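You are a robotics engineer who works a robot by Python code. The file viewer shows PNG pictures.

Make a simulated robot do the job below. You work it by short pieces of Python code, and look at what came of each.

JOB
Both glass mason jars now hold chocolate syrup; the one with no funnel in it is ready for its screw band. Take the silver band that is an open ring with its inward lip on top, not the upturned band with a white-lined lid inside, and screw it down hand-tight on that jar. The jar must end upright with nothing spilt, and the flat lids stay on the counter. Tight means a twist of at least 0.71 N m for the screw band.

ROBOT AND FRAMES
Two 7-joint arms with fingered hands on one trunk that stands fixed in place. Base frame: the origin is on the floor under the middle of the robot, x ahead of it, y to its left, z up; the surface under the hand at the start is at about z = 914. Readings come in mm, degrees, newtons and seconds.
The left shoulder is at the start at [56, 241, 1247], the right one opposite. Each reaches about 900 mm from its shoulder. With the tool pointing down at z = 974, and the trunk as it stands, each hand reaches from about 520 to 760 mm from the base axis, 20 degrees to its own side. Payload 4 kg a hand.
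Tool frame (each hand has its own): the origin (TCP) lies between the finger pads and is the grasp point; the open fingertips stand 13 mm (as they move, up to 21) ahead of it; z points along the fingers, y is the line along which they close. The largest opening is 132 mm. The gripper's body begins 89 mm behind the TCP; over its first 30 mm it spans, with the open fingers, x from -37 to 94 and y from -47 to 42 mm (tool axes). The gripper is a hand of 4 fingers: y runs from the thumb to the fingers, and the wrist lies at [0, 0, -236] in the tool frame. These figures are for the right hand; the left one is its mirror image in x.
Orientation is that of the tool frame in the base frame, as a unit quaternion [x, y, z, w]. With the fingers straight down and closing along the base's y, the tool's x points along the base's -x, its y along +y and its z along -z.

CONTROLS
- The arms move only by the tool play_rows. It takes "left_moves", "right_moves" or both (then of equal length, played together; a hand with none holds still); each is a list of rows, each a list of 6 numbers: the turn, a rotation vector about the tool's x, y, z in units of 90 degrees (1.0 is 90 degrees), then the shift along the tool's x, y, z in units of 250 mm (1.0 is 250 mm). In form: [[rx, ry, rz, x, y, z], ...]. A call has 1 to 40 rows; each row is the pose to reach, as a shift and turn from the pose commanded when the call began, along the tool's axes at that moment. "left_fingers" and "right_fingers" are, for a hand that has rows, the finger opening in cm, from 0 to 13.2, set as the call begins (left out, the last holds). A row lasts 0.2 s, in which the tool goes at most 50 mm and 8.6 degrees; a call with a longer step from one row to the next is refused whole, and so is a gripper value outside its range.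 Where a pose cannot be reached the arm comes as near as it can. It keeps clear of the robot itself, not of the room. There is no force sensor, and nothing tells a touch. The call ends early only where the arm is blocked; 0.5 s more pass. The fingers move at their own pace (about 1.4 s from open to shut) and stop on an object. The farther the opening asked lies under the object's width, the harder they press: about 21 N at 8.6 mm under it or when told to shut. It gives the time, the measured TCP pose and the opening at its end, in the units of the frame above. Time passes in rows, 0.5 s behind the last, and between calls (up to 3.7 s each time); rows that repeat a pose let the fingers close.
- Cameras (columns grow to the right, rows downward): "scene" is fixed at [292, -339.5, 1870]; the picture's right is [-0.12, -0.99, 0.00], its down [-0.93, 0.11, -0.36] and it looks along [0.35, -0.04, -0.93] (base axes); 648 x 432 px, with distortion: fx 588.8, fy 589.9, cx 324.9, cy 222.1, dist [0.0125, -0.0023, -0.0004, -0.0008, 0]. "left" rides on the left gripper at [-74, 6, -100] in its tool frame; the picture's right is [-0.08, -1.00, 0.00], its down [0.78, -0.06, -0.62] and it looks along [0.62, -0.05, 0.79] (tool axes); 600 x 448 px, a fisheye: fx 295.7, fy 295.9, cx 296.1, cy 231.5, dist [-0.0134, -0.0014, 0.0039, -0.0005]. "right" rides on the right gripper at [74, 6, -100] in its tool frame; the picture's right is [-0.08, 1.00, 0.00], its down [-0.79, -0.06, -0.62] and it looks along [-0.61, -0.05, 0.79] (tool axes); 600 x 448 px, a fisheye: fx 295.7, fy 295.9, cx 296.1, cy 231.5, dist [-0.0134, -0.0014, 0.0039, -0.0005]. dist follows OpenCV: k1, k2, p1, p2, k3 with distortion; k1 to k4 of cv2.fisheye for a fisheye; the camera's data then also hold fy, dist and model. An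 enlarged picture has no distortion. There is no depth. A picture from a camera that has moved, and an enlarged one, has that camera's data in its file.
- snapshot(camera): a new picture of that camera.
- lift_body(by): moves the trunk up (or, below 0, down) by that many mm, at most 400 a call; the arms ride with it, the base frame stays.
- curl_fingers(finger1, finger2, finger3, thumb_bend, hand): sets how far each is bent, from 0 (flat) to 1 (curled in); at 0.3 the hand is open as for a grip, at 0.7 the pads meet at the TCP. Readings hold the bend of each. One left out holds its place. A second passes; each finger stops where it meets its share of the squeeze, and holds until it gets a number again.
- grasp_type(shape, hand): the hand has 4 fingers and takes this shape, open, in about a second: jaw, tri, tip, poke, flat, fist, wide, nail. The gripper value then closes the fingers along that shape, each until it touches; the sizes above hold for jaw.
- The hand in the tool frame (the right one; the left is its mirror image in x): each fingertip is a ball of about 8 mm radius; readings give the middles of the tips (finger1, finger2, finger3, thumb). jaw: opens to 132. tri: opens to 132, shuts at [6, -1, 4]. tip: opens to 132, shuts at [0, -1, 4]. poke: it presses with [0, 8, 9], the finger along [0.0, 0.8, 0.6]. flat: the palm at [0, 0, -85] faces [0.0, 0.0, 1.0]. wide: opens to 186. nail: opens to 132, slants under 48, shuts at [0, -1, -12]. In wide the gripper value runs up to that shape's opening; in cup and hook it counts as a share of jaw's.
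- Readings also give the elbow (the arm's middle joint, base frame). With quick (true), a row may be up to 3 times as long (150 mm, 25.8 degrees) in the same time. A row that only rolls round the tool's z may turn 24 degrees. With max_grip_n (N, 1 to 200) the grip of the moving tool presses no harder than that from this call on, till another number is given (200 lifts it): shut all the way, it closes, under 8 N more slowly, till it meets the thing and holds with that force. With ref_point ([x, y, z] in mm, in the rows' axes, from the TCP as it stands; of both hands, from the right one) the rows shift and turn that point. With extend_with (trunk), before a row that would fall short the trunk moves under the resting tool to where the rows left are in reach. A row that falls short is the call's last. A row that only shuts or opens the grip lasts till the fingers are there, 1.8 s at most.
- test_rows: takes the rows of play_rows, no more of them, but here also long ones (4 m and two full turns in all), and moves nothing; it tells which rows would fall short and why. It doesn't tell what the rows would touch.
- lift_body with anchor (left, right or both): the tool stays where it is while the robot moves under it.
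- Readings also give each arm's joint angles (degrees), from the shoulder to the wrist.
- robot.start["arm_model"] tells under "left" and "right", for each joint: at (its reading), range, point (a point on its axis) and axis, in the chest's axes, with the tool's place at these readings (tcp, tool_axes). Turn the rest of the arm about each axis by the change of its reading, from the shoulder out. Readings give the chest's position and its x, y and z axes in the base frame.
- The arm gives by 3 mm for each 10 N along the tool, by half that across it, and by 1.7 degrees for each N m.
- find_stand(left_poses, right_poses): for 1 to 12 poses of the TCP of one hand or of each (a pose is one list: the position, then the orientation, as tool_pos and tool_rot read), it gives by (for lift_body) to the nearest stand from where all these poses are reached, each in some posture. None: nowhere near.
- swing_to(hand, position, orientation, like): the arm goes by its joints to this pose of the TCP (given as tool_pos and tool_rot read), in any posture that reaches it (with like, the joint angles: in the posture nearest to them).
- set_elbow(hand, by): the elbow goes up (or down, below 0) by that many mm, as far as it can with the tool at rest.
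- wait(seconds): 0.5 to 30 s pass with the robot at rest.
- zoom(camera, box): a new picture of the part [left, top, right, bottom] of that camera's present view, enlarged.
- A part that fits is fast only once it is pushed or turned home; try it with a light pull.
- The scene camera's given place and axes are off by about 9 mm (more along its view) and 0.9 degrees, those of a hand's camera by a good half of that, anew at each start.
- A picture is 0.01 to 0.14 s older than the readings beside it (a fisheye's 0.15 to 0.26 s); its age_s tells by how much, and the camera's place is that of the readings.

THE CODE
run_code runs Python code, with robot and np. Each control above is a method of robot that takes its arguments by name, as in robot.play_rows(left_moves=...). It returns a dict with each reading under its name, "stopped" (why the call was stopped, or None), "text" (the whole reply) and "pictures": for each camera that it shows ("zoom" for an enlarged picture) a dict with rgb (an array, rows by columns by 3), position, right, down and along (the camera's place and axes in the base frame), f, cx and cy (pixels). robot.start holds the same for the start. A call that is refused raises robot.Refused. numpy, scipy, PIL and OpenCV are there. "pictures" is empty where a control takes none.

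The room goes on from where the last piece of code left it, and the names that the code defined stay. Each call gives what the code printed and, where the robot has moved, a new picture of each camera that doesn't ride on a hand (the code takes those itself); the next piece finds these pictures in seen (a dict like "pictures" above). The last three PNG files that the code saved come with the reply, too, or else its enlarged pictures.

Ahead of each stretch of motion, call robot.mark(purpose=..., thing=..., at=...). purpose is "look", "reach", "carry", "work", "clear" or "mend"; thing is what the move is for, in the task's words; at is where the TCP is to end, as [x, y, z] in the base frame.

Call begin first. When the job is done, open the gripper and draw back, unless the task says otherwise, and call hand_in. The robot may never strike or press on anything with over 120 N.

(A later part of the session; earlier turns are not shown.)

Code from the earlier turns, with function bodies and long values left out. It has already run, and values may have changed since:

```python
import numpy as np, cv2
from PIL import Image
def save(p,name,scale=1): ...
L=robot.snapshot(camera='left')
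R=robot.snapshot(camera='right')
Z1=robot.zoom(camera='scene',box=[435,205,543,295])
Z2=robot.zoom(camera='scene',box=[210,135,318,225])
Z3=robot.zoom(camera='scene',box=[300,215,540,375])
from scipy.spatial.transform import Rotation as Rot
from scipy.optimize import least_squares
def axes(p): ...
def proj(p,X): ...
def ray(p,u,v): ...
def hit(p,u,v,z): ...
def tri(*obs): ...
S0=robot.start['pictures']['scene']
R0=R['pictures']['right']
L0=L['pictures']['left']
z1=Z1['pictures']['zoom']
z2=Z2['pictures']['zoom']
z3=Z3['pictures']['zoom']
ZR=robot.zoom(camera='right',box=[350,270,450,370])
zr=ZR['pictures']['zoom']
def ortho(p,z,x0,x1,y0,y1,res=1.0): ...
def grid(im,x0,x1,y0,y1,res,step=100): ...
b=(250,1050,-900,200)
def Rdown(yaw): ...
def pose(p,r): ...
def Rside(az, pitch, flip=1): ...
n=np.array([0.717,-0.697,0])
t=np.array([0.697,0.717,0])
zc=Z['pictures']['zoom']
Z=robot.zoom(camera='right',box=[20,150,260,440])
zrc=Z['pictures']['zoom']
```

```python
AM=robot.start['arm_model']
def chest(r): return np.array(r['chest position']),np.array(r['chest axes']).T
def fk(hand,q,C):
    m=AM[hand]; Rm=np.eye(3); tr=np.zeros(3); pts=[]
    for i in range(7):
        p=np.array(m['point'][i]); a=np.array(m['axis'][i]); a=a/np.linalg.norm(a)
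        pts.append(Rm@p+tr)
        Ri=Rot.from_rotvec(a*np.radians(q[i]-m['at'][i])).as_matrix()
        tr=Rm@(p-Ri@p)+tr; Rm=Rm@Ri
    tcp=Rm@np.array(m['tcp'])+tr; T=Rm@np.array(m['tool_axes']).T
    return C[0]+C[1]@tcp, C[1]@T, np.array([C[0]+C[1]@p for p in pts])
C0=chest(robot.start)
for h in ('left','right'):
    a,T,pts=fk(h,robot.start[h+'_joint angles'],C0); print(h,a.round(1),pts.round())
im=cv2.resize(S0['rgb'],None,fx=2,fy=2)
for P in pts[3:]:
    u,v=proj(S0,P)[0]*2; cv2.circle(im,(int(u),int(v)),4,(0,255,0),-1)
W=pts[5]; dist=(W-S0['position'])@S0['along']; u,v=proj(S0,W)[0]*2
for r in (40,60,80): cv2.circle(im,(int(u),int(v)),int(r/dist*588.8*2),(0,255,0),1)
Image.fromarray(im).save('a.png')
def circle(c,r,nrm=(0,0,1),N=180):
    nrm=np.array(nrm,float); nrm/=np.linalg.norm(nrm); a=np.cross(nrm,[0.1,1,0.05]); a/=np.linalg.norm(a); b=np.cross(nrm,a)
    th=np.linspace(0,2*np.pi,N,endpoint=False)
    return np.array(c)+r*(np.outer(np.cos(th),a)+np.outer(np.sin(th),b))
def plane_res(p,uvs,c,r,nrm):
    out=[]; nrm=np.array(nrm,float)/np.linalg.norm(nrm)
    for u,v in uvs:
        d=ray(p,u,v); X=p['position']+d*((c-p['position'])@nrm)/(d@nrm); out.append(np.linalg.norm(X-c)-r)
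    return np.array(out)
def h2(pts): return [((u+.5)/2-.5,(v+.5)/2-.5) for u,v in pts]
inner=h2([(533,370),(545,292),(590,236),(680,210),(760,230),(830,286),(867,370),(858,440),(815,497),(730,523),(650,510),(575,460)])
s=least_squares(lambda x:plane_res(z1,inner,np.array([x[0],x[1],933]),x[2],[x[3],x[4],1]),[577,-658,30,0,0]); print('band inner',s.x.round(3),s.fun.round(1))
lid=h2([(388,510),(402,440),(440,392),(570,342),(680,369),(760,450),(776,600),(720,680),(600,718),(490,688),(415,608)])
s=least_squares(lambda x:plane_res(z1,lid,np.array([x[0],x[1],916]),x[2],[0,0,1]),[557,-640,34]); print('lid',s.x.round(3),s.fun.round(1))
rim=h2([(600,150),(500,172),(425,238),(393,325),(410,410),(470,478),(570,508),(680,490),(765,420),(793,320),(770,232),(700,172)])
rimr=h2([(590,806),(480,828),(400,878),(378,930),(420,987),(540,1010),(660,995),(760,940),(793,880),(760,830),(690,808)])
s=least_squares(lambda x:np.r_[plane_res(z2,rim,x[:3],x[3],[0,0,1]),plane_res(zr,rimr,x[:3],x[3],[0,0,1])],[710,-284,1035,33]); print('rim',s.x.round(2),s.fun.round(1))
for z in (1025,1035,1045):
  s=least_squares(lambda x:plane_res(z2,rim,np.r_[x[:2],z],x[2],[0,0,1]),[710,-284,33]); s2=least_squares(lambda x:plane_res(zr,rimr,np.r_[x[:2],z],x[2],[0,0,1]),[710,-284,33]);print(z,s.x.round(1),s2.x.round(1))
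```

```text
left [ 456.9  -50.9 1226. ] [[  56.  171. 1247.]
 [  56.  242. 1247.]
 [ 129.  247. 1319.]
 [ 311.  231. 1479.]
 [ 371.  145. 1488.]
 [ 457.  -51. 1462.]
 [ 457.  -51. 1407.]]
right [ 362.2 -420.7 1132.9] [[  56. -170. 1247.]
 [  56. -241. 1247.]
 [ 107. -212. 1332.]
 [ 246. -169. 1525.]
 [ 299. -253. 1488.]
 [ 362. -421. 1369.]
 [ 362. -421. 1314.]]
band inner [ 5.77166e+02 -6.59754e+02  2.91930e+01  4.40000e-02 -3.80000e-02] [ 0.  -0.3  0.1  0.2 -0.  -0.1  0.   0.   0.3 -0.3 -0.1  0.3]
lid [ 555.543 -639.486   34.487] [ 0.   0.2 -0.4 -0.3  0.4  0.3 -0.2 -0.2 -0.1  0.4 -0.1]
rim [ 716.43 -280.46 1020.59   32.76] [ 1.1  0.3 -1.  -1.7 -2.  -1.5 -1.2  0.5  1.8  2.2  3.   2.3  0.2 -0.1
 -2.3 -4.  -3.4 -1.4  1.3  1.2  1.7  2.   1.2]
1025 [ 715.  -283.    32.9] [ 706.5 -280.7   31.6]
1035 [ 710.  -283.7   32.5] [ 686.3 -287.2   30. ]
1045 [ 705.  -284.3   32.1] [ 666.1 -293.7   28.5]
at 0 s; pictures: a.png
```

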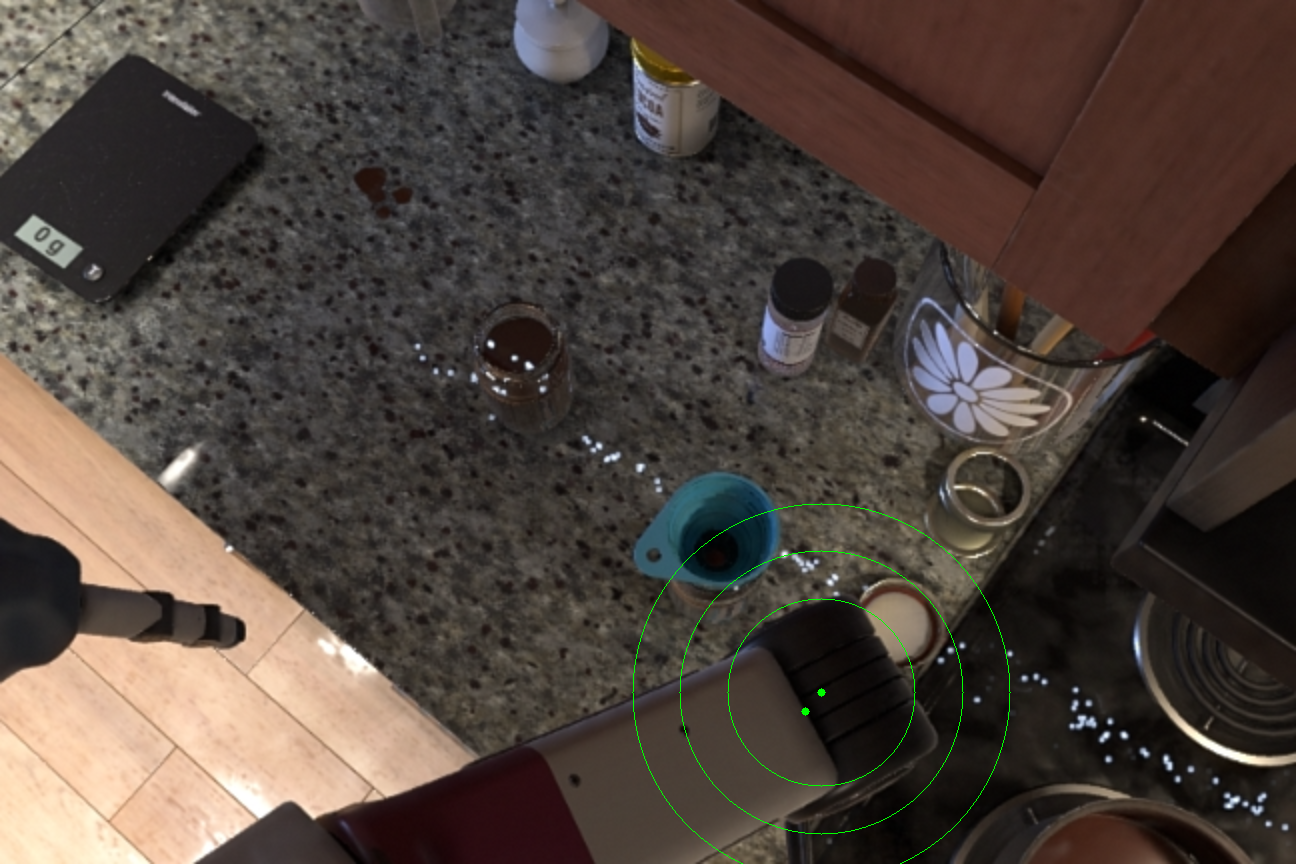

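```python
from scipy.spatial.transform import Slerp
cmd={h:(np.array(robot.start[h+'_tool_pos']),Rot.from_quat(robot.start[h+'_tool_rot'])) for h in ('left','right')}
def to_rows(h,poses,base=None):
    p0,r0=base or cmd[h]
    return [[float(v) for v in np.r_[(r0.inv()*r).as_rotvec()/(np.pi/2), r0.inv().apply(np.array(p,float)-p0)/250]] for p,r in poses]
def show(r,keys=('tool_pos','tool_rot','opening','bend','fingertips','joint angles','elbow'),hands=('left','right')):
    print('t',r.get('time_s'),'stopped',r['stopped'])
    for h in hands:
        for k in keys: print(' ',h,k,r.get(h+'_'+k))
    print('  chest',r.get('chest position'),r.get('chest axes'))
for P,y in [([680,-284,1035],0),([710,-284,1035],0),([577,-658,938],-25),([540,-600,1000],-25)]:
    print(P,robot.test_rows(right_moves=to_rows('right',[(P,Rdown(y))]))['text'])
print(robot.test_rows(left_moves=to_rows('left',[([710,-284,965],Rside(-50,15))]))['text'])
top=h2([(556,125),(570,190),(620,270),(700,330),(800,362),(880,370),(950,352),(998,320)])
bot=h2([(463,320),(475,390),(520,470),(580,515),(740,541),(790,527)])
sb=least_squares(lambda x:plane_res(zc,bot,np.r_[x[:2],916],x[2],[0,0,1]),[690,-690,75]); print('crock bottom',sb.x.round(),sb.fun.round(1))
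for z in (1060,1080,1100,1120):
    s=least_squares(lambda x:plane_res(zc,top,np.r_[x[:2],z],x[2],[0,0,1]),[690,-690,75]); print(z,s.x.round(),s.fun.round(1))
print('funnel',tri((S0,327,277.5),(R0,369,303)))
```

```text
[680, -284, 1035] every row is in reach
right fingertips at the last pose, as now bent (base frame): [[657.0, -211.0, 1031.0], [680.0, -211.0, 1031.0], [703.0, -211.0, 1031.0], [679.0, -360.0, 1032.0]]
[710, -284, 1035] every row is in reach
right fingertips at the last pose, as now bent (base frame): [[687.0, -211.0, 1031.0], [710.0, -211.0, 1031.0], [733.0, -211.0, 1031.0], [709.0, -360.0, 1032.0]]
[577, -658, 938] right hand would fall short: row 1 (row 1: the arm is stretched; short by 8.0 mm and 1.0 degrees; the last pose is in reach with the trunk moved by -150.0 mm; with extend_with the robot looks for a place from which the rows are in reach)
right fingertips at the last pose, as now bent (base frame): [[587.0, -582.0, 934.0], [608.0, -592.0, 934.0], [628.0, -601.0, 934.0], [545.0, -727.0, 936.0]]
[540, -600, 1000] every row is in reach
right fingertips at the last pose, as now bent (base frame): [[550.0, -524.0, 996.0], [571.0, -534.0, 996.0], [592.0, -543.0, 996.0], [508.0, -669.0, 998.0]]
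left hand would fall short: row 1 (row 1: the arm would meet the robot's body; short by 15.0 mm and 3.0 degrees; the last pose is in reach with the trunk moved by -100.0 mm; with extend_with the robot looks for a place from which the rows are in reach)
left fingertips at the last pose, as now bent (base frame): [[773.0, -246.0, 987.0], [769.0, -242.0, 965.0], [765.0, -237.0, 943.0], [653.0, -337.0, 966.0]]
crock bottom [ 702. -703.   95.] [ 0.4 -0.9  0.6  0.1 -0.5  0.3]
1060 [ 725. -723.  102.] [-0.   0.1  0.3 -0.3 -1.2  1.2  0.9 -0.9]
1080 [ 714. -713.  100.] [-0.   0.1  0.3 -0.3 -1.2  1.1  0.8 -0.9]
1100 [ 703. -704.   97.] [-0.   0.1  0.3 -0.3 -1.1  1.1  0.8 -0.9]
1120 [ 692. -694.   95.] [-0.   0.1  0.3 -0.3 -1.1  1.1  0.8 -0.8]
funnel (array([ 513.60644307, -365.74386833, 1062.08813597]), [np.float64(3.191003000288868), np.float64(3.1910030002888026)])
at 0 s; pictures: scene
```

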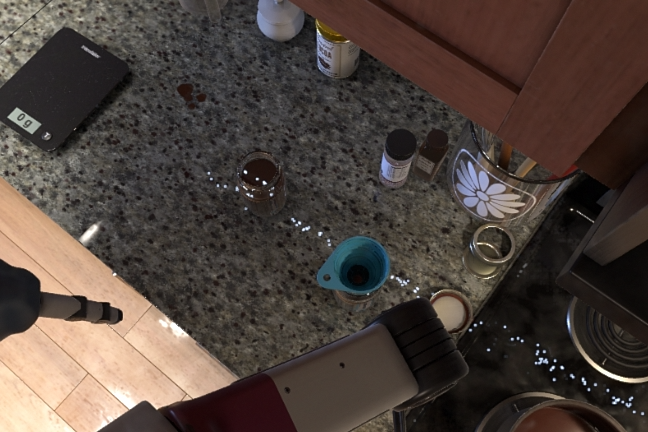

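```python
robot.mark(purpose='reach',thing='silver screw band',at=[363,-420,1130])
r=robot.lift_body(by=-200,anchor='right'); show(r); print(r['text'][:600]); last=r
```

```text
t 1.0 stopped None
  left tool_pos [458.2, -51.0, 1214.0]
  left tool_rot [-0.001, 1.0, 0.001, 0.001]
  left opening 131.7
  left bend [0.3, 0.3, 0.3, 0.3]
  left fingertips [[-23.3, 74.5, 5.0], [-0.3, 73.8, 4.9], [23.3, 74.2, 4.7], [0.1, -76.2, 3.6]]
  left joint angles [136.1, 3.3, 68.9, 81.8, 136.4, 83.1, -23.0]
  left elbow [314.3, 232.4, 1465.2]
  right tool_pos [363.7, -420.2, 1130.9]
  right tool_rot [0.0, 1.0, 0.0, 0.0]
  right opening 131.9
  right bend [0.3, 0.3, 0.3, 0.3]
  right fingertips [[23.0, 74.5, 4.8], [0.1, 73.6, 5.3], [-22.8, 73.8, 5.4], [0.3, -74.7, 4.7]]
  right joint angles [151.8, -16.9, -52.0, 121.2, -139.8, 58.4, 21.1]
  right elbow [244.8, -162.9, 1515.2]
  chest [38.3, 0.7, 1234.9] [[0.9994, 0.0, -0.0345], [0.0, 1.0, -0.0001], [0.0345, 0.0001, 0.9994]]
time_s: 1.0
left_tool_pos: [458.2, -51.0, 1214.0]
left_tool_rot: [-0.001, 1.0, 0.001, 0.001]
left_opening: 131.7
left_shape: jaw
left_bend: [0.3, 0.3, 0.3, 0.3]
left_fingertips: [[-23.3, 74.5, 5.0], [-0.3, 73.8, 4.9], [23.3, 74.2, 4.7], [0.1, -76.2, 3.6]]
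left_joint angles: [136.1, 3.3, 68.9, 81.8, 136.4, 83.1, -23.0]
left_elbow: [314.3, 232.4, 1465.2]
right_tool_pos: [363.7, -420.2, 1130.9]
right_tool_rot: [0.0, 1.0, 0.0, 0.0]
right_opening: 131.9
right_shape: jaw
right_bend: [0.3, 0.3, 0.3, 0.3]
right_fingertips: [[23.0, 74.5, 4.8], [0.1, 73.6, 5.3], [-22.8, 73.8, 5.4], [0.3, -74.7, 4.7]]
ri
at 1 s; pictures: scene
```

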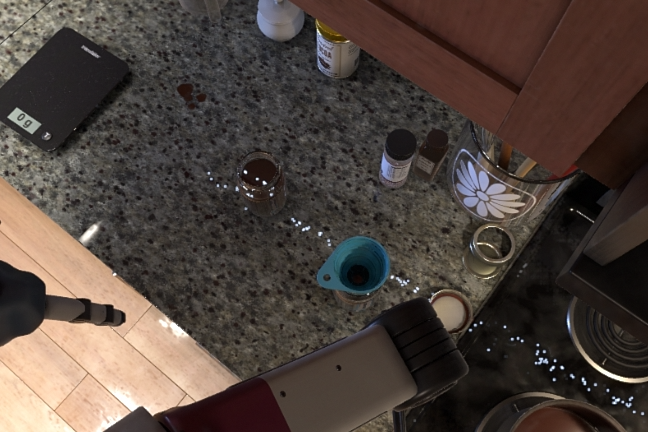

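```python
print(r['text'][-900:]); print([k for k in r.keys()])
```

```text
-51.0, 1214.0]
left_tool_rot: [-0.001, 1.0, 0.001, 0.001]
left_opening: 131.7
left_shape: jaw
left_bend: [0.3, 0.3, 0.3, 0.3]
left_fingertips: [[-23.3, 74.5, 5.0], [-0.3, 73.8, 4.9], [23.3, 74.2, 4.7], [0.1, -76.2, 3.6]]
left_joint angles: [136.1, 3.3, 68.9, 81.8, 136.4, 83.1, -23.0]
left_elbow: [314.3, 232.4, 1465.2]
right_tool_pos: [363.7, -420.2, 1130.9]
right_tool_rot: [0.0, 1.0, 0.0, 0.0]
right_opening: 131.9
right_shape: jaw
right_bend: [0.3, 0.3, 0.3, 0.3]
right_fingertips: [[23.0, 74.5, 4.8], [0.1, 73.6, 5.3], [-22.8, 73.8, 5.4], [0.3, -74.7, 4.7]]
right_joint angles: [151.8, -16.9, -52.0, 121.2, -139.8, 58.4, 21.1]
right_elbow: [244.8, -162.9, 1515.2]
right hand out of reach, approached as far as the arm can: row 1
trunk travel left (down, up): [-247.0, 105.0]
chest position: [38.3, 0.7, 1234.9]
chest axes: [[0.9994, 0.0, -0.0345], [0.0, 1.0, -0.0001], [0.0345, 0.0001, 0.9994]]
['stopped', 'text', 'time_s', 'left_tool_pos', 'left_tool_rot', 'left_opening', 'left_shape', 'left_bend', 'left_fingertips', 'left_joint angles', 'left_elbow', 'right_tool_pos', 'right_tool_rot', 'right_opening', 'right_shape', 'right_bend', 'right_fingertips', 'right_joint angles', 'right_elbow', 'right hand out of reach, approached as far as the arm can', 'trunk travel left (down, up)', 'chest position', 'chest axes', 'pictures']
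at 1 s; pictures: none, as the robot has not moved
```

```python
robot.mark(purpose='reach',thing='silver screw band',at=[363,-420,990])
r=robot.lift_body(by=-140); show(r); print(r['text'][-330:]); last=r
R1=robot.snapshot(camera='right')['pictures']['right']; save(R1,'r.png',2)
L1=robot.snapshot(camera='left')['pictures']['left']; save(L1,'l.png',2)
```

```text
t 3.3 stopped None
  left tool_pos [455.5, -51.3, 1075.0]
  left tool_rot [-0.001, 1.0, -0.001, 0.001]
  left opening 131.7
  left bend [0.3, 0.3, 0.3, 0.3]
  left fingertips [[-23.3, 74.5, 5.0], [-0.3, 73.8, 4.9], [23.3, 74.2, 4.7], [0.1, -76.2, 3.6]]
  left joint angles [148.5, 8.6, 84.6, 95.7, 128.7, 87.5, -5.5]
  left elbow [402.9, 263.4, 1304.9]
  right tool_pos [377.5, -420.7, 963.0]
  right tool_rot [0.0, 0.998, 0.002, -0.056]
  right opening 131.9
  right bend [0.3, 0.3, 0.3, 0.3]
  right fingertips [[23.0, 74.5, 4.8], [0.1, 73.6, 5.3], [-22.8, 73.8, 5.4], [0.3, -74.7, 4.7]]
  right joint angles [169.1, -16.2, -52.9, 128.6, -144.4, 54.8, 18.6]
  right elbow [318.6, -168.9, 1370.2]
  chest [114.2, -0.0, 1095.5] [[0.9448, 0.0, -0.3276], [0.0, 1.0, 0.0001], [0.3276, -0.0001, 0.9448]]
3, -74.7, 4.7]]
right_joint angles: [169.1, -16.2, -52.9, 128.6, -144.4, 54.8, 18.6]
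right_elbow: [318.6, -168.9, 1370.2]
trunk travel left (down, up): [-107.0, 245.0]
chest position: [114.2, -0.0, 1095.5]
chest axes: [[0.9448, 0.0, -0.3276], [0.0, 1.0, 0.0001], [0.3276, -0.0001, 0.9448]]
the right hand was carried 14.0 mm aside
at 3 s; pictures: scene, r.png, l.png
```

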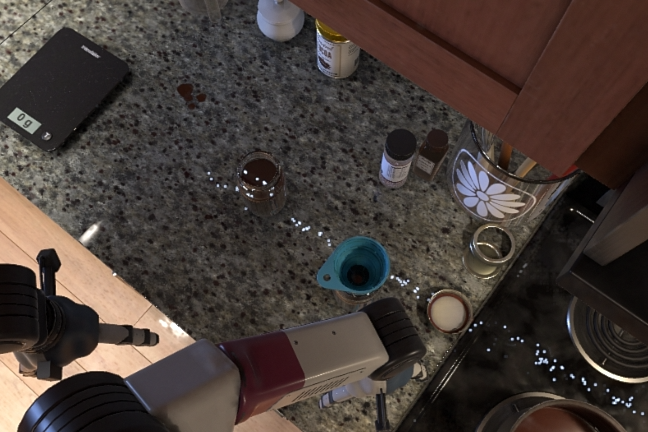

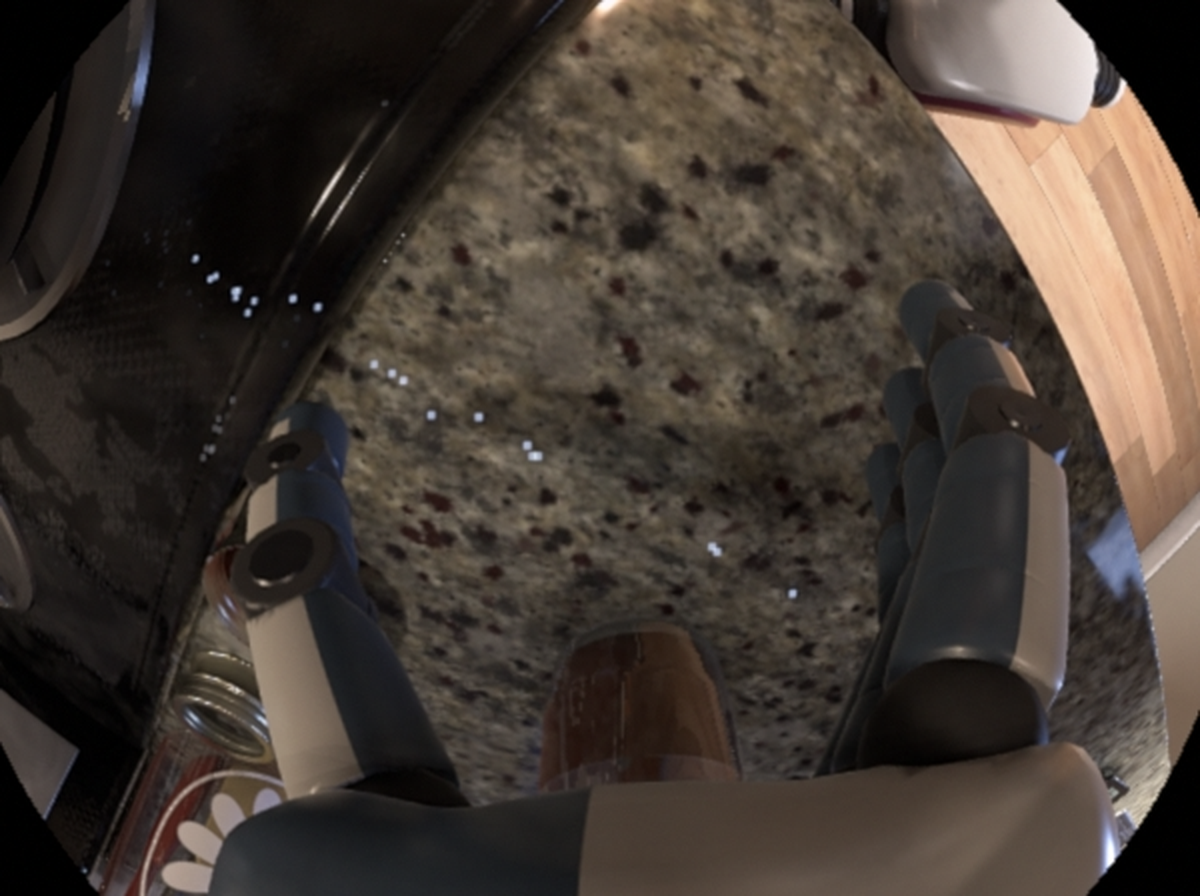

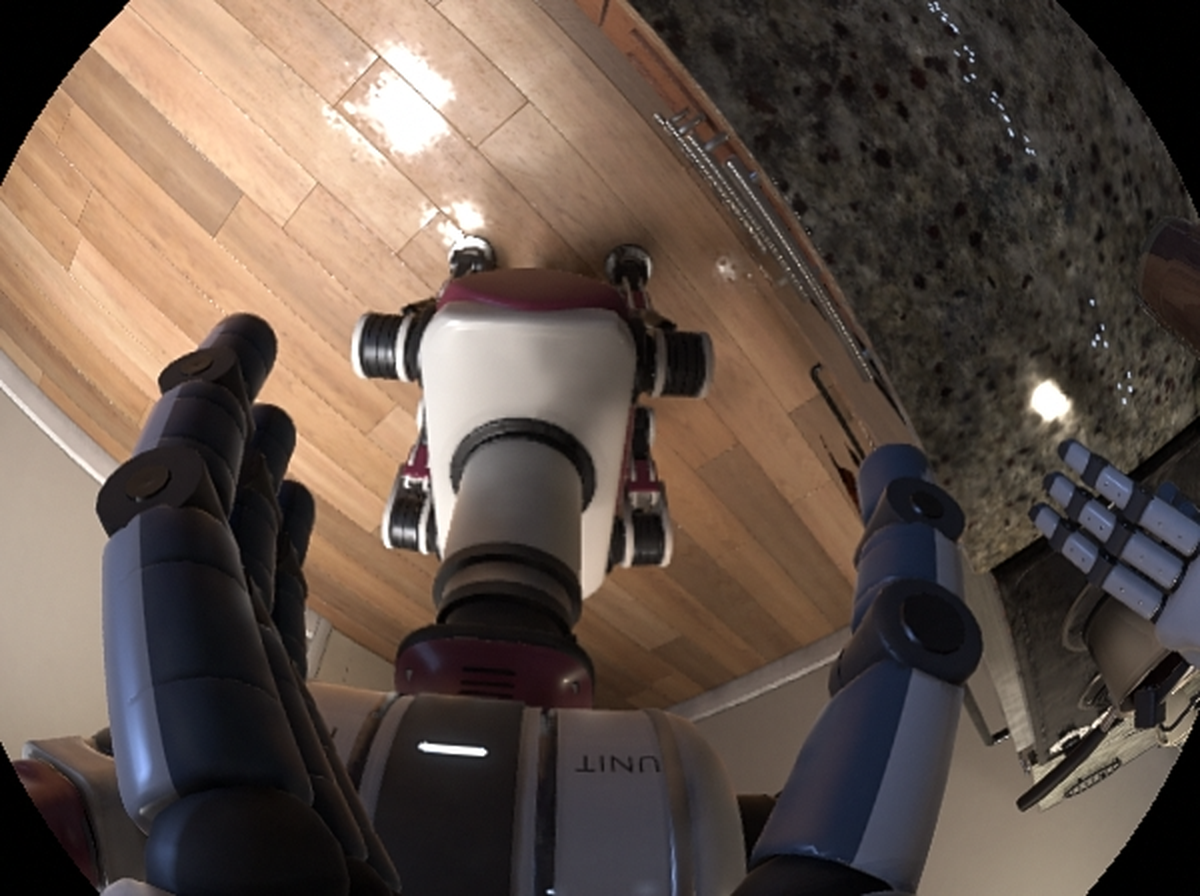

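```python
def meas(r,h): return (np.array(r[h+'_tool_pos']),Rot.from_quat(r[h+'_tool_rot']))
for h in ('left','right'):
    cmd[h]=meas(last,h)
    print(robot.test_rows(**{h+'_moves':[[0,0,0,0,0,0]]})['text'])
    print((cmd[h][0]+cmd[h][1].apply(np.array(last[h+'_fingertips']))).round(1))
from scipy.interpolate import PchipInterpolator
def ease(N,a=0.25):
    # trapezoid speed profile
    tt=(np.arange(N*20)+.5)/(N*20); v=np.minimum(1,np.minimum(tt,1-tt)/a); s=np.cumsum(v)/v.sum()
    return s[19::20]
def path(start,wps,N,a=0.25,knots=None):
    P=np.array([start[0]]+[np.array(w[0],float) for w in wps]); Rs=Rot.concatenate([start[1]]+[w[1] for w in wps])
    if knots is None:
        d=np.maximum(np.linalg.norm(np.diff(P,axis=0),axis=1)/50,[(Rs[i].inv()*Rs[i+1]).magnitude()*57.3/8.6 for i in range(len(P)-1)])+1e-6
        knots=np.r_[0,np.cumsum(d)]/d.sum()
    s=np.clip(ease(N,a),0,1); knots=np.array(knots,float); knots[-1]=1
    pp=PchipInterpolator(knots,P)(s); rr=Slerp(knots,Rs)(s)
    return [(pp[i],rr[i]) for i in range(N)]
def steps(h,ps):
    a=[cmd[h]]+ps
    return max(np.linalg.norm(a[i+1][0]-a[i][0]) for i in range(len(ps))), max((a[i][1].inv()*a[i+1][1]).magnitude()*57.3 for i in range(len(ps)))
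def ik(h,q,target,C):
    q=np.array(q,float); rg=np.array(AM[h]['range'])
    def f(x):
        p,T,_=fk(h,x,C); return np.r_[p-target[0],(Rot.from_matrix(T)*target[1].inv()).as_rotvec()*300,(x-q)*0.03]
    s=least_squares(f,np.clip(q,rg[:,0]+.01,rg[:,1]-.01),bounds=(rg[:,0],rg[:,1])); return s.x,np.linalg.norm(s.fun[:6])
def simulate(h,ps,every=3):
    q=last[h+'_joint angles']; C=chest(last)
    for i,ps_ in enumerate(ps):
        q,e=ik(h,q,ps_,C)
        if i%every==0 or i==len(ps)-1:
            pts=fk(h,q,C)[2]; print(i,q.round(),round(e,1),'elbow',pts[3].round(),'wrist',pts[5].round())
def Rtilt(yaw,tilt): # wrist leans toward tool +x by tilt
    return Rdown(yaw)*Rot.from_euler('y',-tilt,degrees=True)
print(Rtilt(-19,4).apply([0,0,-1]))
JAR=np.array([712,-283,0.])
for az in (-50,-65):
    RL=Rside(az,15); pre=JAR+[0,0,962]-RL.apply([0,0,110]); print(az,pre)
    pl=path(cmd['left'],[(pre,RL)],16); print(steps('left',pl)); simulate('left',pl+[(JAR+[0,0,962]+RL.apply([0,0,10]),RL)])
    print(robot.test_rows(left_moves=to_rows('left',pl+[(JAR+[0,0,962]+RL.apply([0,0,10]),RL)]))['text'])
pr=path(cmd['right'],[([410,-520,985],Rtilt(-10,0)),([505,-625,985],Rtilt(-19,4))],16); print(steps('right',pr)); simulate('right',pr+[(np.array([574,-659,940]),Rtilt(-19,4))])
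print(robot.test_rows(right_moves=to_rows('right',pr+[(np.array([574,-659,940]),Rtilt(-19,4))]))['text'])
```

```text
every row is in reach
left fingertips at the last pose, as now bent (base frame): [[481.0, 23.0, 1068.0], [458.0, 23.0, 1068.0], [435.0, 23.0, 1068.0], [458.0, -127.0, 1069.0]]
[[ 478.7   23.2 1069.9]
 [ 455.7   22.5 1070. ]
 [ 432.1   22.8 1070.1]
 [ 455.6 -127.5 1071.6]]
every row is in reach
right fingertips at the last pose, as now bent (base frame): [[354.0, -347.0, 959.0], [377.0, -347.0, 957.0], [400.0, -347.0, 954.0], [377.0, -496.0, 958.0]]
[[ 354.1 -346.2  961.1]
 [ 376.8 -347.1  958. ]
 [ 399.6 -346.9  955.4]
 [ 376.7 -495.4  958.1]]
[-0.06595604  0.02271049  0.99756405]
-50 [ 643.70263317 -201.60636771  990.47009496]
(np.float64(21.271645863136172), 7.331740388183022)
0 [149.   9.  85.  96. 128.  87.  -6.] 0.0 elbow [ 401.  263. 1305.] wrist [ 454.  -51. 1310.]
3 [148.   9.  84. 100. 117.  78.  -8.] 0.0 elbow [ 402.  265. 1304.] wrist [ 440.  -51. 1291.]
6 [146.  10.  80. 108.  95.  62.  -6.] 0.0 elbow [ 409.  270. 1293.] wrist [ 430.  -43. 1240.]
9 [140.  10.  75. 112.  61.  50.   2.] 0.0 elbow [ 433.  272. 1256.] wrist [ 441.  -33. 1168.]
12 [125.  11.  74. 109.  25.  44.   6.] 0.0 elbow [ 465.  279. 1174.] wrist [ 476.  -27. 1085.]
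15 [118.  11.  75. 104.  10.  40.   6.] 0.0 elbow [ 473.  280. 1133.] wrist [ 497.  -27. 1052.]
16 [112.  -6.  73.  72.  11.  26.   4.] 0.0 elbow [ 471.  176. 1100.] wrist [ 571. -115. 1021.]
every row is in reach
left fingertips at the last pose, as now bent (base frame): [[784.0, -251.0, 978.0], [780.0, -247.0, 956.0], [776.0, -242.0, 934.0], [664.0, -342.0, 956.0]]
-65 [ 667.0960317  -186.70312921  990.47009496]
(np.float64(22.08760852890686), 7.995575614569545)
0 [148.   9.  85.  96. 128.  87.  -6.] 0.0 elbow [ 401.  263. 1305.] wrist [ 454.  -50. 1310.]
3 [147.  11.  84. 101. 117.  77. -11.] 0.0 elbow [ 405.  274. 1297.] wrist [ 448.  -41. 1291.]
6 [143.  14.  81. 108.  95.  59. -16.] 0.0 elbow [ 420.  296. 1272.] wrist [ 452.  -19. 1239.]
9 [133.  17.  78. 110.  67.  41. -18.] 0.0 elbow [ 443.  316. 1220.] wrist [ 483.    5. 1166.]
12 [118.  19.  79. 102.  40.  23. -24.] 0.0 elbow [ 465.  324. 1133.] wrist [ 541.   19. 1084.]
15 [111.  18.  81.  95.  32.  13. -29.] 0.0 elbow [ 469.  318. 1097.] wrist [ 571.   20. 1052.]
16 [111.  -4.  74.  65.  36.   3. -27.] 0.0 elbow [ 474.  189. 1091.] wrist [ 620.  -85. 1021.]
every row is in reach
left fingertips at the last pose, as now bent (base frame): [[790.0, -270.0, 978.0], [787.0, -265.0, 956.0], [785.0, -260.0, 934.0], [651.0, -327.0, 956.0]]
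(np.float64(21.407022086243323), 2.3036339361696525)
0 [ 169.  -16.  -53.  128. -145.   55.   19.] 0.0 elbow [ 318. -171. 1371.] wrist [ 404. -424. 1199.]
3 [ 168.  -11.  -57.  123. -145.   56.   20.] 0.0 elbow [ 322. -202. 1374.] wrist [ 403. -463. 1211.]
6 [ 166.   -3.  -61.  114. -144.   58.   22.] 0.0 elbow [ 331. -248. 1371.] wrist [ 409. -517. 1221.]
9 [ 162.    3.  -62.  102. -143.   60.   27.] 0.0 elbow [ 349. -289. 1354.] wrist [ 435. -565. 1221.]
12 [ 157.   10.  -62.   89. -141.   64.   33.] 0.0 elbow [ 367. -325. 1328.] wrist [ 472. -606. 1221.]
15 [ 155.   12.  -61.   83. -141.   66.   37.] 0.0 elbow [ 374. -338. 1315.] wrist [ 489. -620. 1221.]
16 [ 142.   20.  -57.   61. -139.   70.   44.] 0.0 elbow [ 404. -385. 1247.] wrist [ 558. -654. 1176.]
every row is in reach
right fingertips at the last pose, as now bent (base frame): [[577.0, -582.0, 932.0], [598.0, -589.0, 934.0], [620.0, -597.0, 936.0], [550.0, -730.0, 936.0]]
at 3 s; pictures: scene
```

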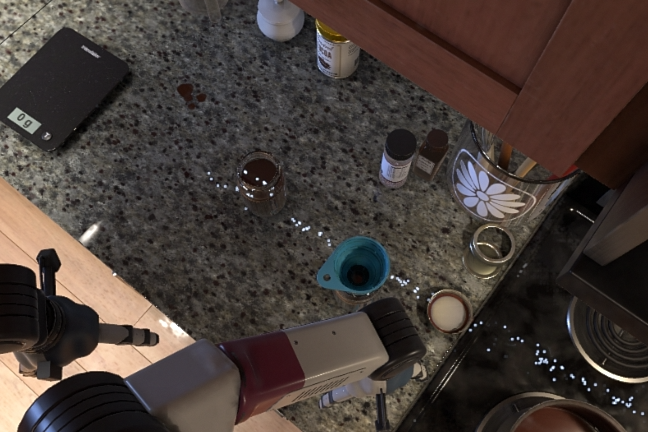

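```python
cmd['left']=(np.array([457.8,-51.2,1073.2]),cmd['left'][1]); cmd['right']=(np.array([377.5,-421,962]),cmd['right'][1])
def play(left=None,right=None,**kw):
    global last
    a={}
    if left is not None: a['left_moves']=to_rows('left',left)
    if right is not None: a['right_moves']=to_rows('right',right)
    r=robot.play_rows(**a,**kw)
    if left is not None: cmd['left']=left[-1]
    if right is not None: cmd['right']=right[-1]
    last=r
    extra=[k for k in r if k not in robot.start]
    if extra or r['stopped']: print('!!',r['stopped'],[(k,r[k]) for k in extra])
    return r
def err(r,h):
    p,q=meas(r,h); return (p-cmd[h][0]).round(1), np.degrees((q*cmd[h][1].inv()).as_rotvec()).round(2)
RL=Rside(-50,15); pre=JAR+[0,0,962]-RL.apply([0,0,110])
pl=path(cmd['left'],[(pre,RL)],15)
pr=path(cmd['right'],[([410,-520,985],Rtilt(-10,0)),([505,-625,985],Rtilt(-19,4))],15)
print(steps('left',pl),steps('right',pr))
robot.mark(purpose='reach',thing='silver screw band (right hand) and the jar with no funnel (left hand)',at=[505,-625,985])
r=play(pl,pr,right_fingers=9.2); show(r); print(err(r,'left'),err(r,'right'))
views=[]
def snap(h,name=None):
    s=robot.snapshot(camera=h); p=s['pictures'][h]; p['tool']=meas(last,h) if h!='scene' else None; p['hand']=h; p['tips']=last.get(h+'_fingertips')
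    if name: save(p,name,2)
    return p
R2=snap('right','r.png'); L2=snap('left','l.png')
```

```text
(np.float64(22.491892931635682), 7.820523080728559) (np.float64(22.67116192147122), 2.458100609703554)
!! None [("left joints allow a turn about the tool's z of", [120.0, -220.0]), ("right joints allow a turn about the tool's z of", [150.0, -220.0])]
t 6.8 stopped None
  left tool_pos [641.5, -200.9, 990.6]
  left tool_rot [0.338, 0.719, -0.255, 0.551]
  left opening 131.8
  left bend [0.3, 0.3, 0.3, 0.3]
  left fingertips [[-23.3, 74.5, 5.0], [-0.3, 73.8, 4.9], [23.3, 74.2, 4.7], [0.1, -76.2, 3.6]]
  left joint angles [121.9, 10.6, 71.9, 105.3, 9.7, 39.9, 10.2]
  left elbow [473.1, 276.9, 1145.1]
  right tool_pos [505.3, -624.5, 984.6]
  right tool_rot [0.165, 0.986, -0.005, 0.033]
  right opening 89.9
  right bend [0.42, 0.42, 0.42, 0.43]
  right fingertips [[22.6, 52.7, 4.6], [0.2, 53.2, 6.1], [-22.7, 52.5, 5.5], [0.4, -56.3, 3.4]]
  right joint angles [146.4, 7.7, -72.9, 83.0, -126.4, 74.3, 28.0]
  right elbow [413.2, -315.8, 1276.6]
  chest [119.4, 0.5, 1091.6] [[0.9402, 0.0, -0.3405], [0.0, 1.0, 0.0], [0.3405, 0.0, 0.9402]]
(array([-2.2,  0.7,  0.1]), array([ 0.39, -0.11, -0.1 ])) (array([ 0.3,  0.5, -0.4]), array([0.11, 0.15, 0.  ]))
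at 7 s; pictures: scene, r.png, l.png
```

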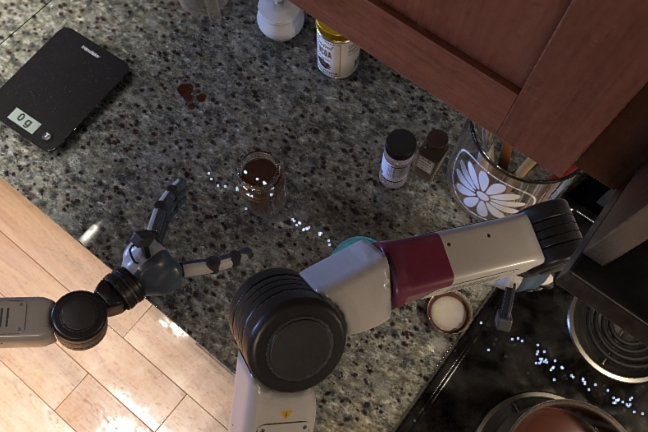

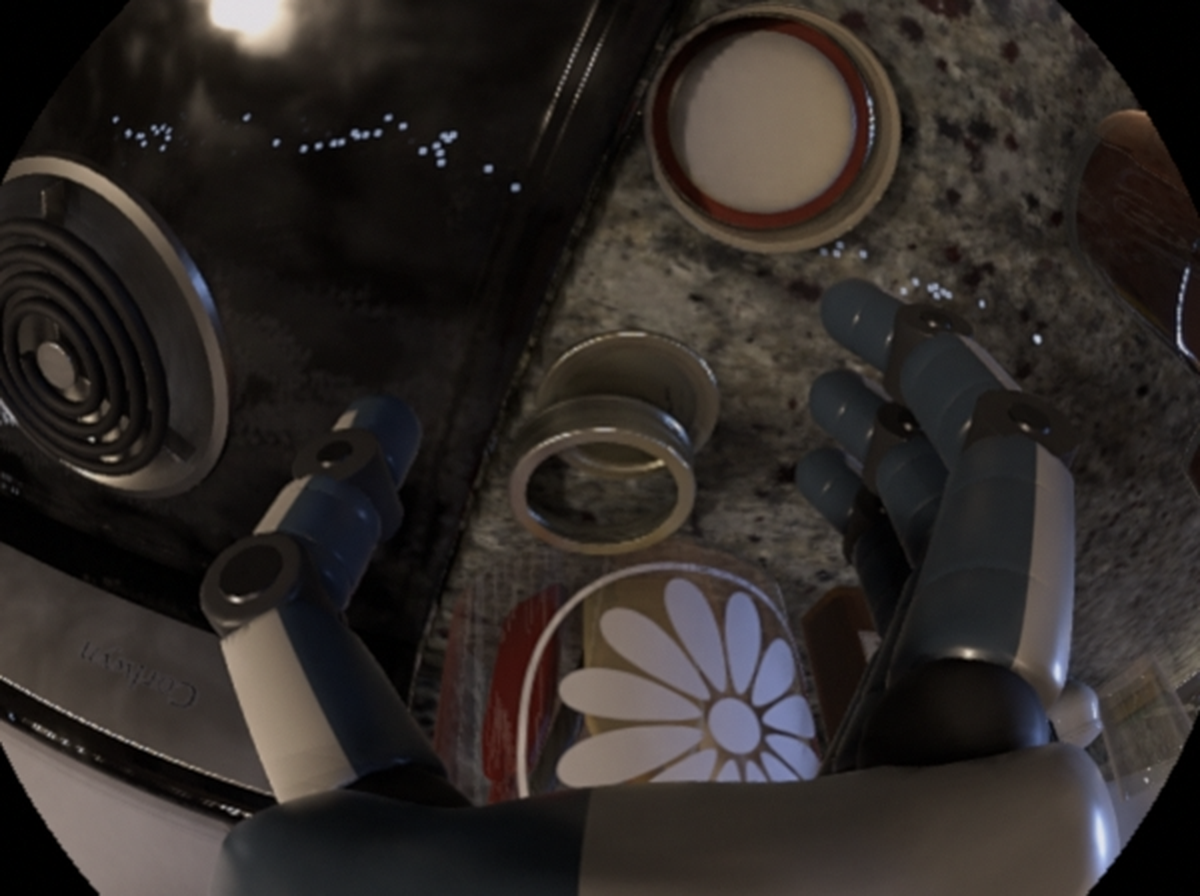

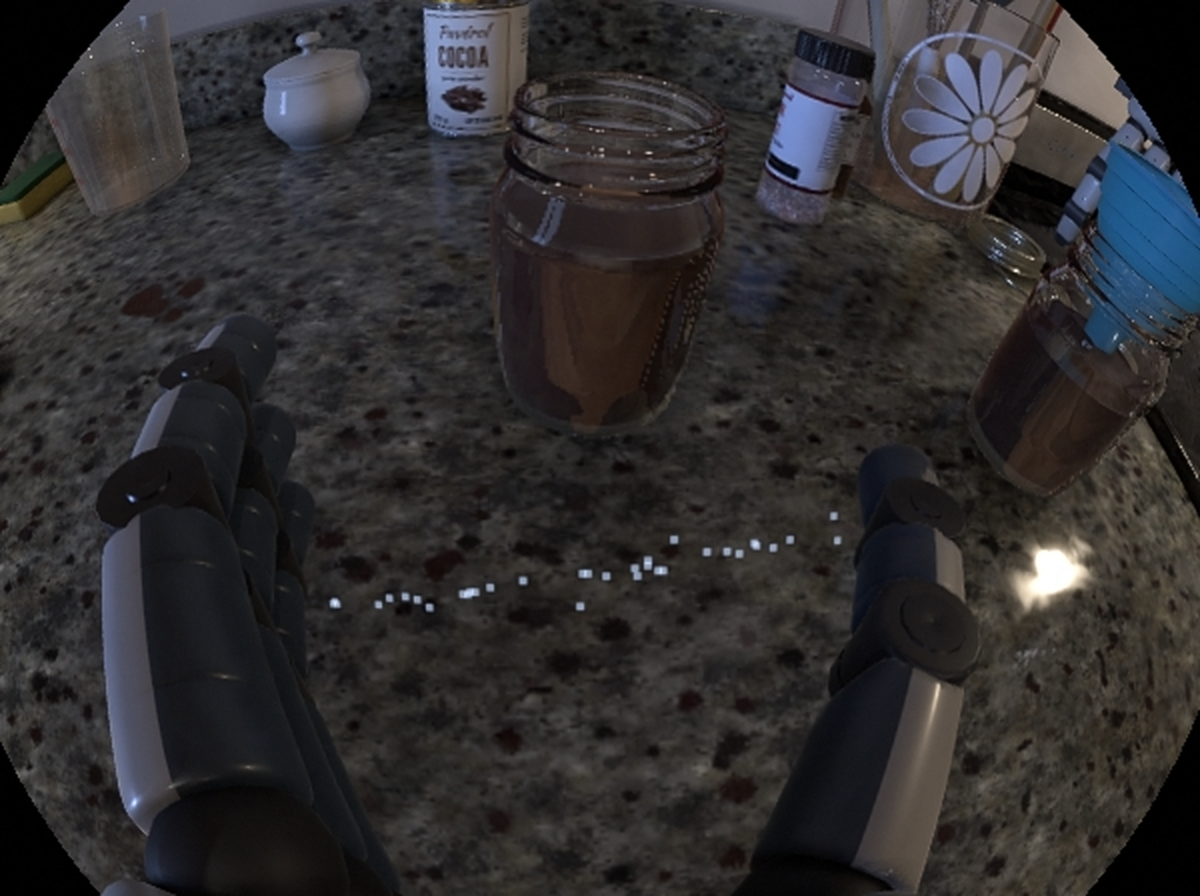

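```python
def zoom(h,box,name=None,sc=2):
    p=robot.zoom(camera=h,box=box)['pictures']['zoom']; p['hand']=h; p['tool']=meas(last,h) if h!='scene' else None
    if name: save(p,name,sc)
    return p
for p in (S0,z1,z2,z3,zc): p['hand']='scene'; p['tool']=None
for p in (R0,zr,zrc): p['hand']='right'
R0['hand']='right'; L0['hand']='left'
S2=snap('scene')
Sa=zoom('scene',[60,60,330,240]); Sb=zoom('scene',[60,170,330,350]); Sc=zoom('scene',[270,80,540,260])
zb2=zoom('right',[235,150,375,300],'z1.png'); zl2=zoom('left',[440,60,560,170],'z2.png'); zj2=zoom('left',[205,20,405,230],'z3.png')
def feat(p,b,res=1.0):
    im=ortho(p,914,*b,res); g=np.log(cv2.cvtColor(im,cv2.COLOR_RGB2GRAY).astype(np.float32)+8)
    valid=cv2.erode((im.sum(2)>12).astype(np.uint8),np.ones((5,5)))
    xs=np.arange(b[1],b[0],-res); ys=np.arange(b[3],b[2],-res); X,Y=np.meshgrid(xs,ys,indexing='ij')
    front=((np.stack([X,Y,X*0+914],-1)-p['position'])@p['along'])>10
    return cv2.GaussianBlur(g,(0,0),1.2)-cv2.GaussianBlur(g,(0,0),8), valid*front
def matches(pa,pb,b=(250,950,-750,100),W=22,Sr=22,step=22,thr=0.72,ca=None,cb=None):
    ca=ca or pa; cb=cb or pb
    A,va=feat(ca,b); B,vb=feat(cb,b); out=[]
    for i in range(W+Sr,A.shape[0]-W-Sr,step):
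        for j in range(W+Sr,A.shape[1]-W-Sr,step):
            X=np.array([b[1]-i,b[3]-j,914.])
            if X@n<475 or X@t<-100: continue
            if not va[i-W:i+W+1,j-W:j+W+1].all() or not vb[i,j]: continue
            m=cv2.matchTemplate(B[i-W-Sr:i+W+Sr+1,j-W-Sr:j+W+Sr+1],A[i-W:i+W+1,j-W:j+W+1],cv2.TM_CCOEFF_NORMED)
            k=np.unravel_index(m.argmax(),m.shape)
            if m[k]<thr or min(k)==0 or max(k)==2*Sr: continue
            def sub(a,b_,c): return 0.5*(a-c)/(a-2*b_+c)
            hx=m[k[0]-1,k[1]]+m[k[0]+1,k[1]]-2*m[k]; hy=m[k[0],k[1]-1]+m[k[0],k[1]+1]-2*m[k]
            hxy=(m[k[0]+1,k[1]+1]+m[k[0]-1,k[1]-1]-m[k[0]+1,k[1]-1]-m[k[0]-1,k[1]+1])/4
            ev=np.linalg.eigvalsh([[-hx,-hxy],[-hxy,-hy]])
            if ev[0]<0.015: continue
            di=k[0]-Sr+sub(m[k[0]-1,k[1]],m[k],m[k[0]+1,k[1]]); dj=k[1]-Sr+sub(m[k[0],k[1]-1],m[k],m[k[0],k[1]+1])
            Xb=X-[di,dj,0]
            out.append((proj(ca,X)[0],proj(cb,Xb)[0],X,Xb))
    return out
R1['hand']='right'; L1['hand']='left'
V=dict(S0=S0,Sa=Sa,Sb=Sb,Sc=Sc,z3=z3,zc=zc,R0=R0,R1=R1,R2=R2,L0=L0,L1=L1,L2=L2)
pairs=[('R0','R1'),('R0','R2'),('R1','R2'),('L0','L1'),('L0','L2'),('L1','L2'),('R0','L2'),('R1','L2'),('R1','L1'),('R0','L0')]+[(s,v) for s in ('S0','Sa','Sb','z3','zc') for v in ('R0','R1','R2','L0','L1','L2')]
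M={}
for a,b_ in pairs:
    m=matches(V[a],V[b_]); M[a,b_]=m
    if m: d=np.array([x[3]-x[2] for x in m])[:,:2]; print(a,b_,len(m),np.median(d,0).round(1),d.std(0).round(1))
```

```text
R0 R1 75 [-6.1  0.8] [2.8 2. ]
R0 R2 25 [ 1.8 -5. ] [3.3 3. ]
R1 R2 8 [14.1 -8. ] [0.3 0.2]
L0 L1 92 [-1.8 -2.2] [0.4 0.3]
L0 L2 58 [ 6.8 12.9] [3.2 3.4]
L1 L2 20 [10.9 14.4] [2.3 2.9]
R0 L2 86 [9.  8.4] [2.7 1.3]
R1 L2 15 [14.6  8.7] [0.4 0.8]
R1 L1 29 [ 2.2 -9.5] [5.2 5.6]
R0 L0 93 [-1.8 -3.7] [3.3 3.1]
S0 R0 105 [-12.5  -0.1] [3.5 5.6]
S0 R1 8 [-18.1  -0.4] [2.5 5.8]
S0 R2 27 [-15.3  -5.4] [6.3 7. ]
S0 L0 85 [-8.1 -3.2] [0.8 0.3]
S0 L1 63 [-9.7 -5.3] [0.4 0.3]
S0 L2 149 [-6.6  3.5] [2.6 5.6]
Sa R0 8 [-16.2  -5. ] [1.7 1.7]
Sa R2 8 [-18.9  -7.1] [1.8 0.9]
Sa L2 70 [-7.3  2.1] [1.4 1.5]
Sb R0 23 [-14.6  -1.9] [1.6 2.1]
Sb R2 4 [-17.4  -6.8] [1.3 0.5]
Sb L0 18 [-7.4 -3. ] [0.7 0.3]
Sb L1 13 [-8.9 -4.9] [0.4 0.3]
Sb L2 34 [-5.3  3.2] [0.6 2. ]
z3 R0 24 [-12.    8.3] [2.2 2.7]
z3 R1 5 [-17.7   3.3] [2.1 4.7]
z3 R2 3 [-4.7  8.6] [0.9 3. ]
z3 L0 14 [-9.1 -2.7] [0.8 0.3]
z3 L1 3 [-9.8 -4.9] [0.1 0.3]
z3 L2 9 [-4.  16.8] [0.5 2.9]
zc R0 41 [-13.8   9.2] [2.2 1.4]
zc R1 2 [-20.4  10.7] [0.6 0.1]
zc R2 5 [-5.8  8.7] [3.6 2.7]
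zc L0 9 [-9.5 -2.7] [0.3 0.2]
zc L2 38 [-6.3 14.6] [1.4 3.2]
at 7 s; pictures: z1.png, z2.png, z3.png
```

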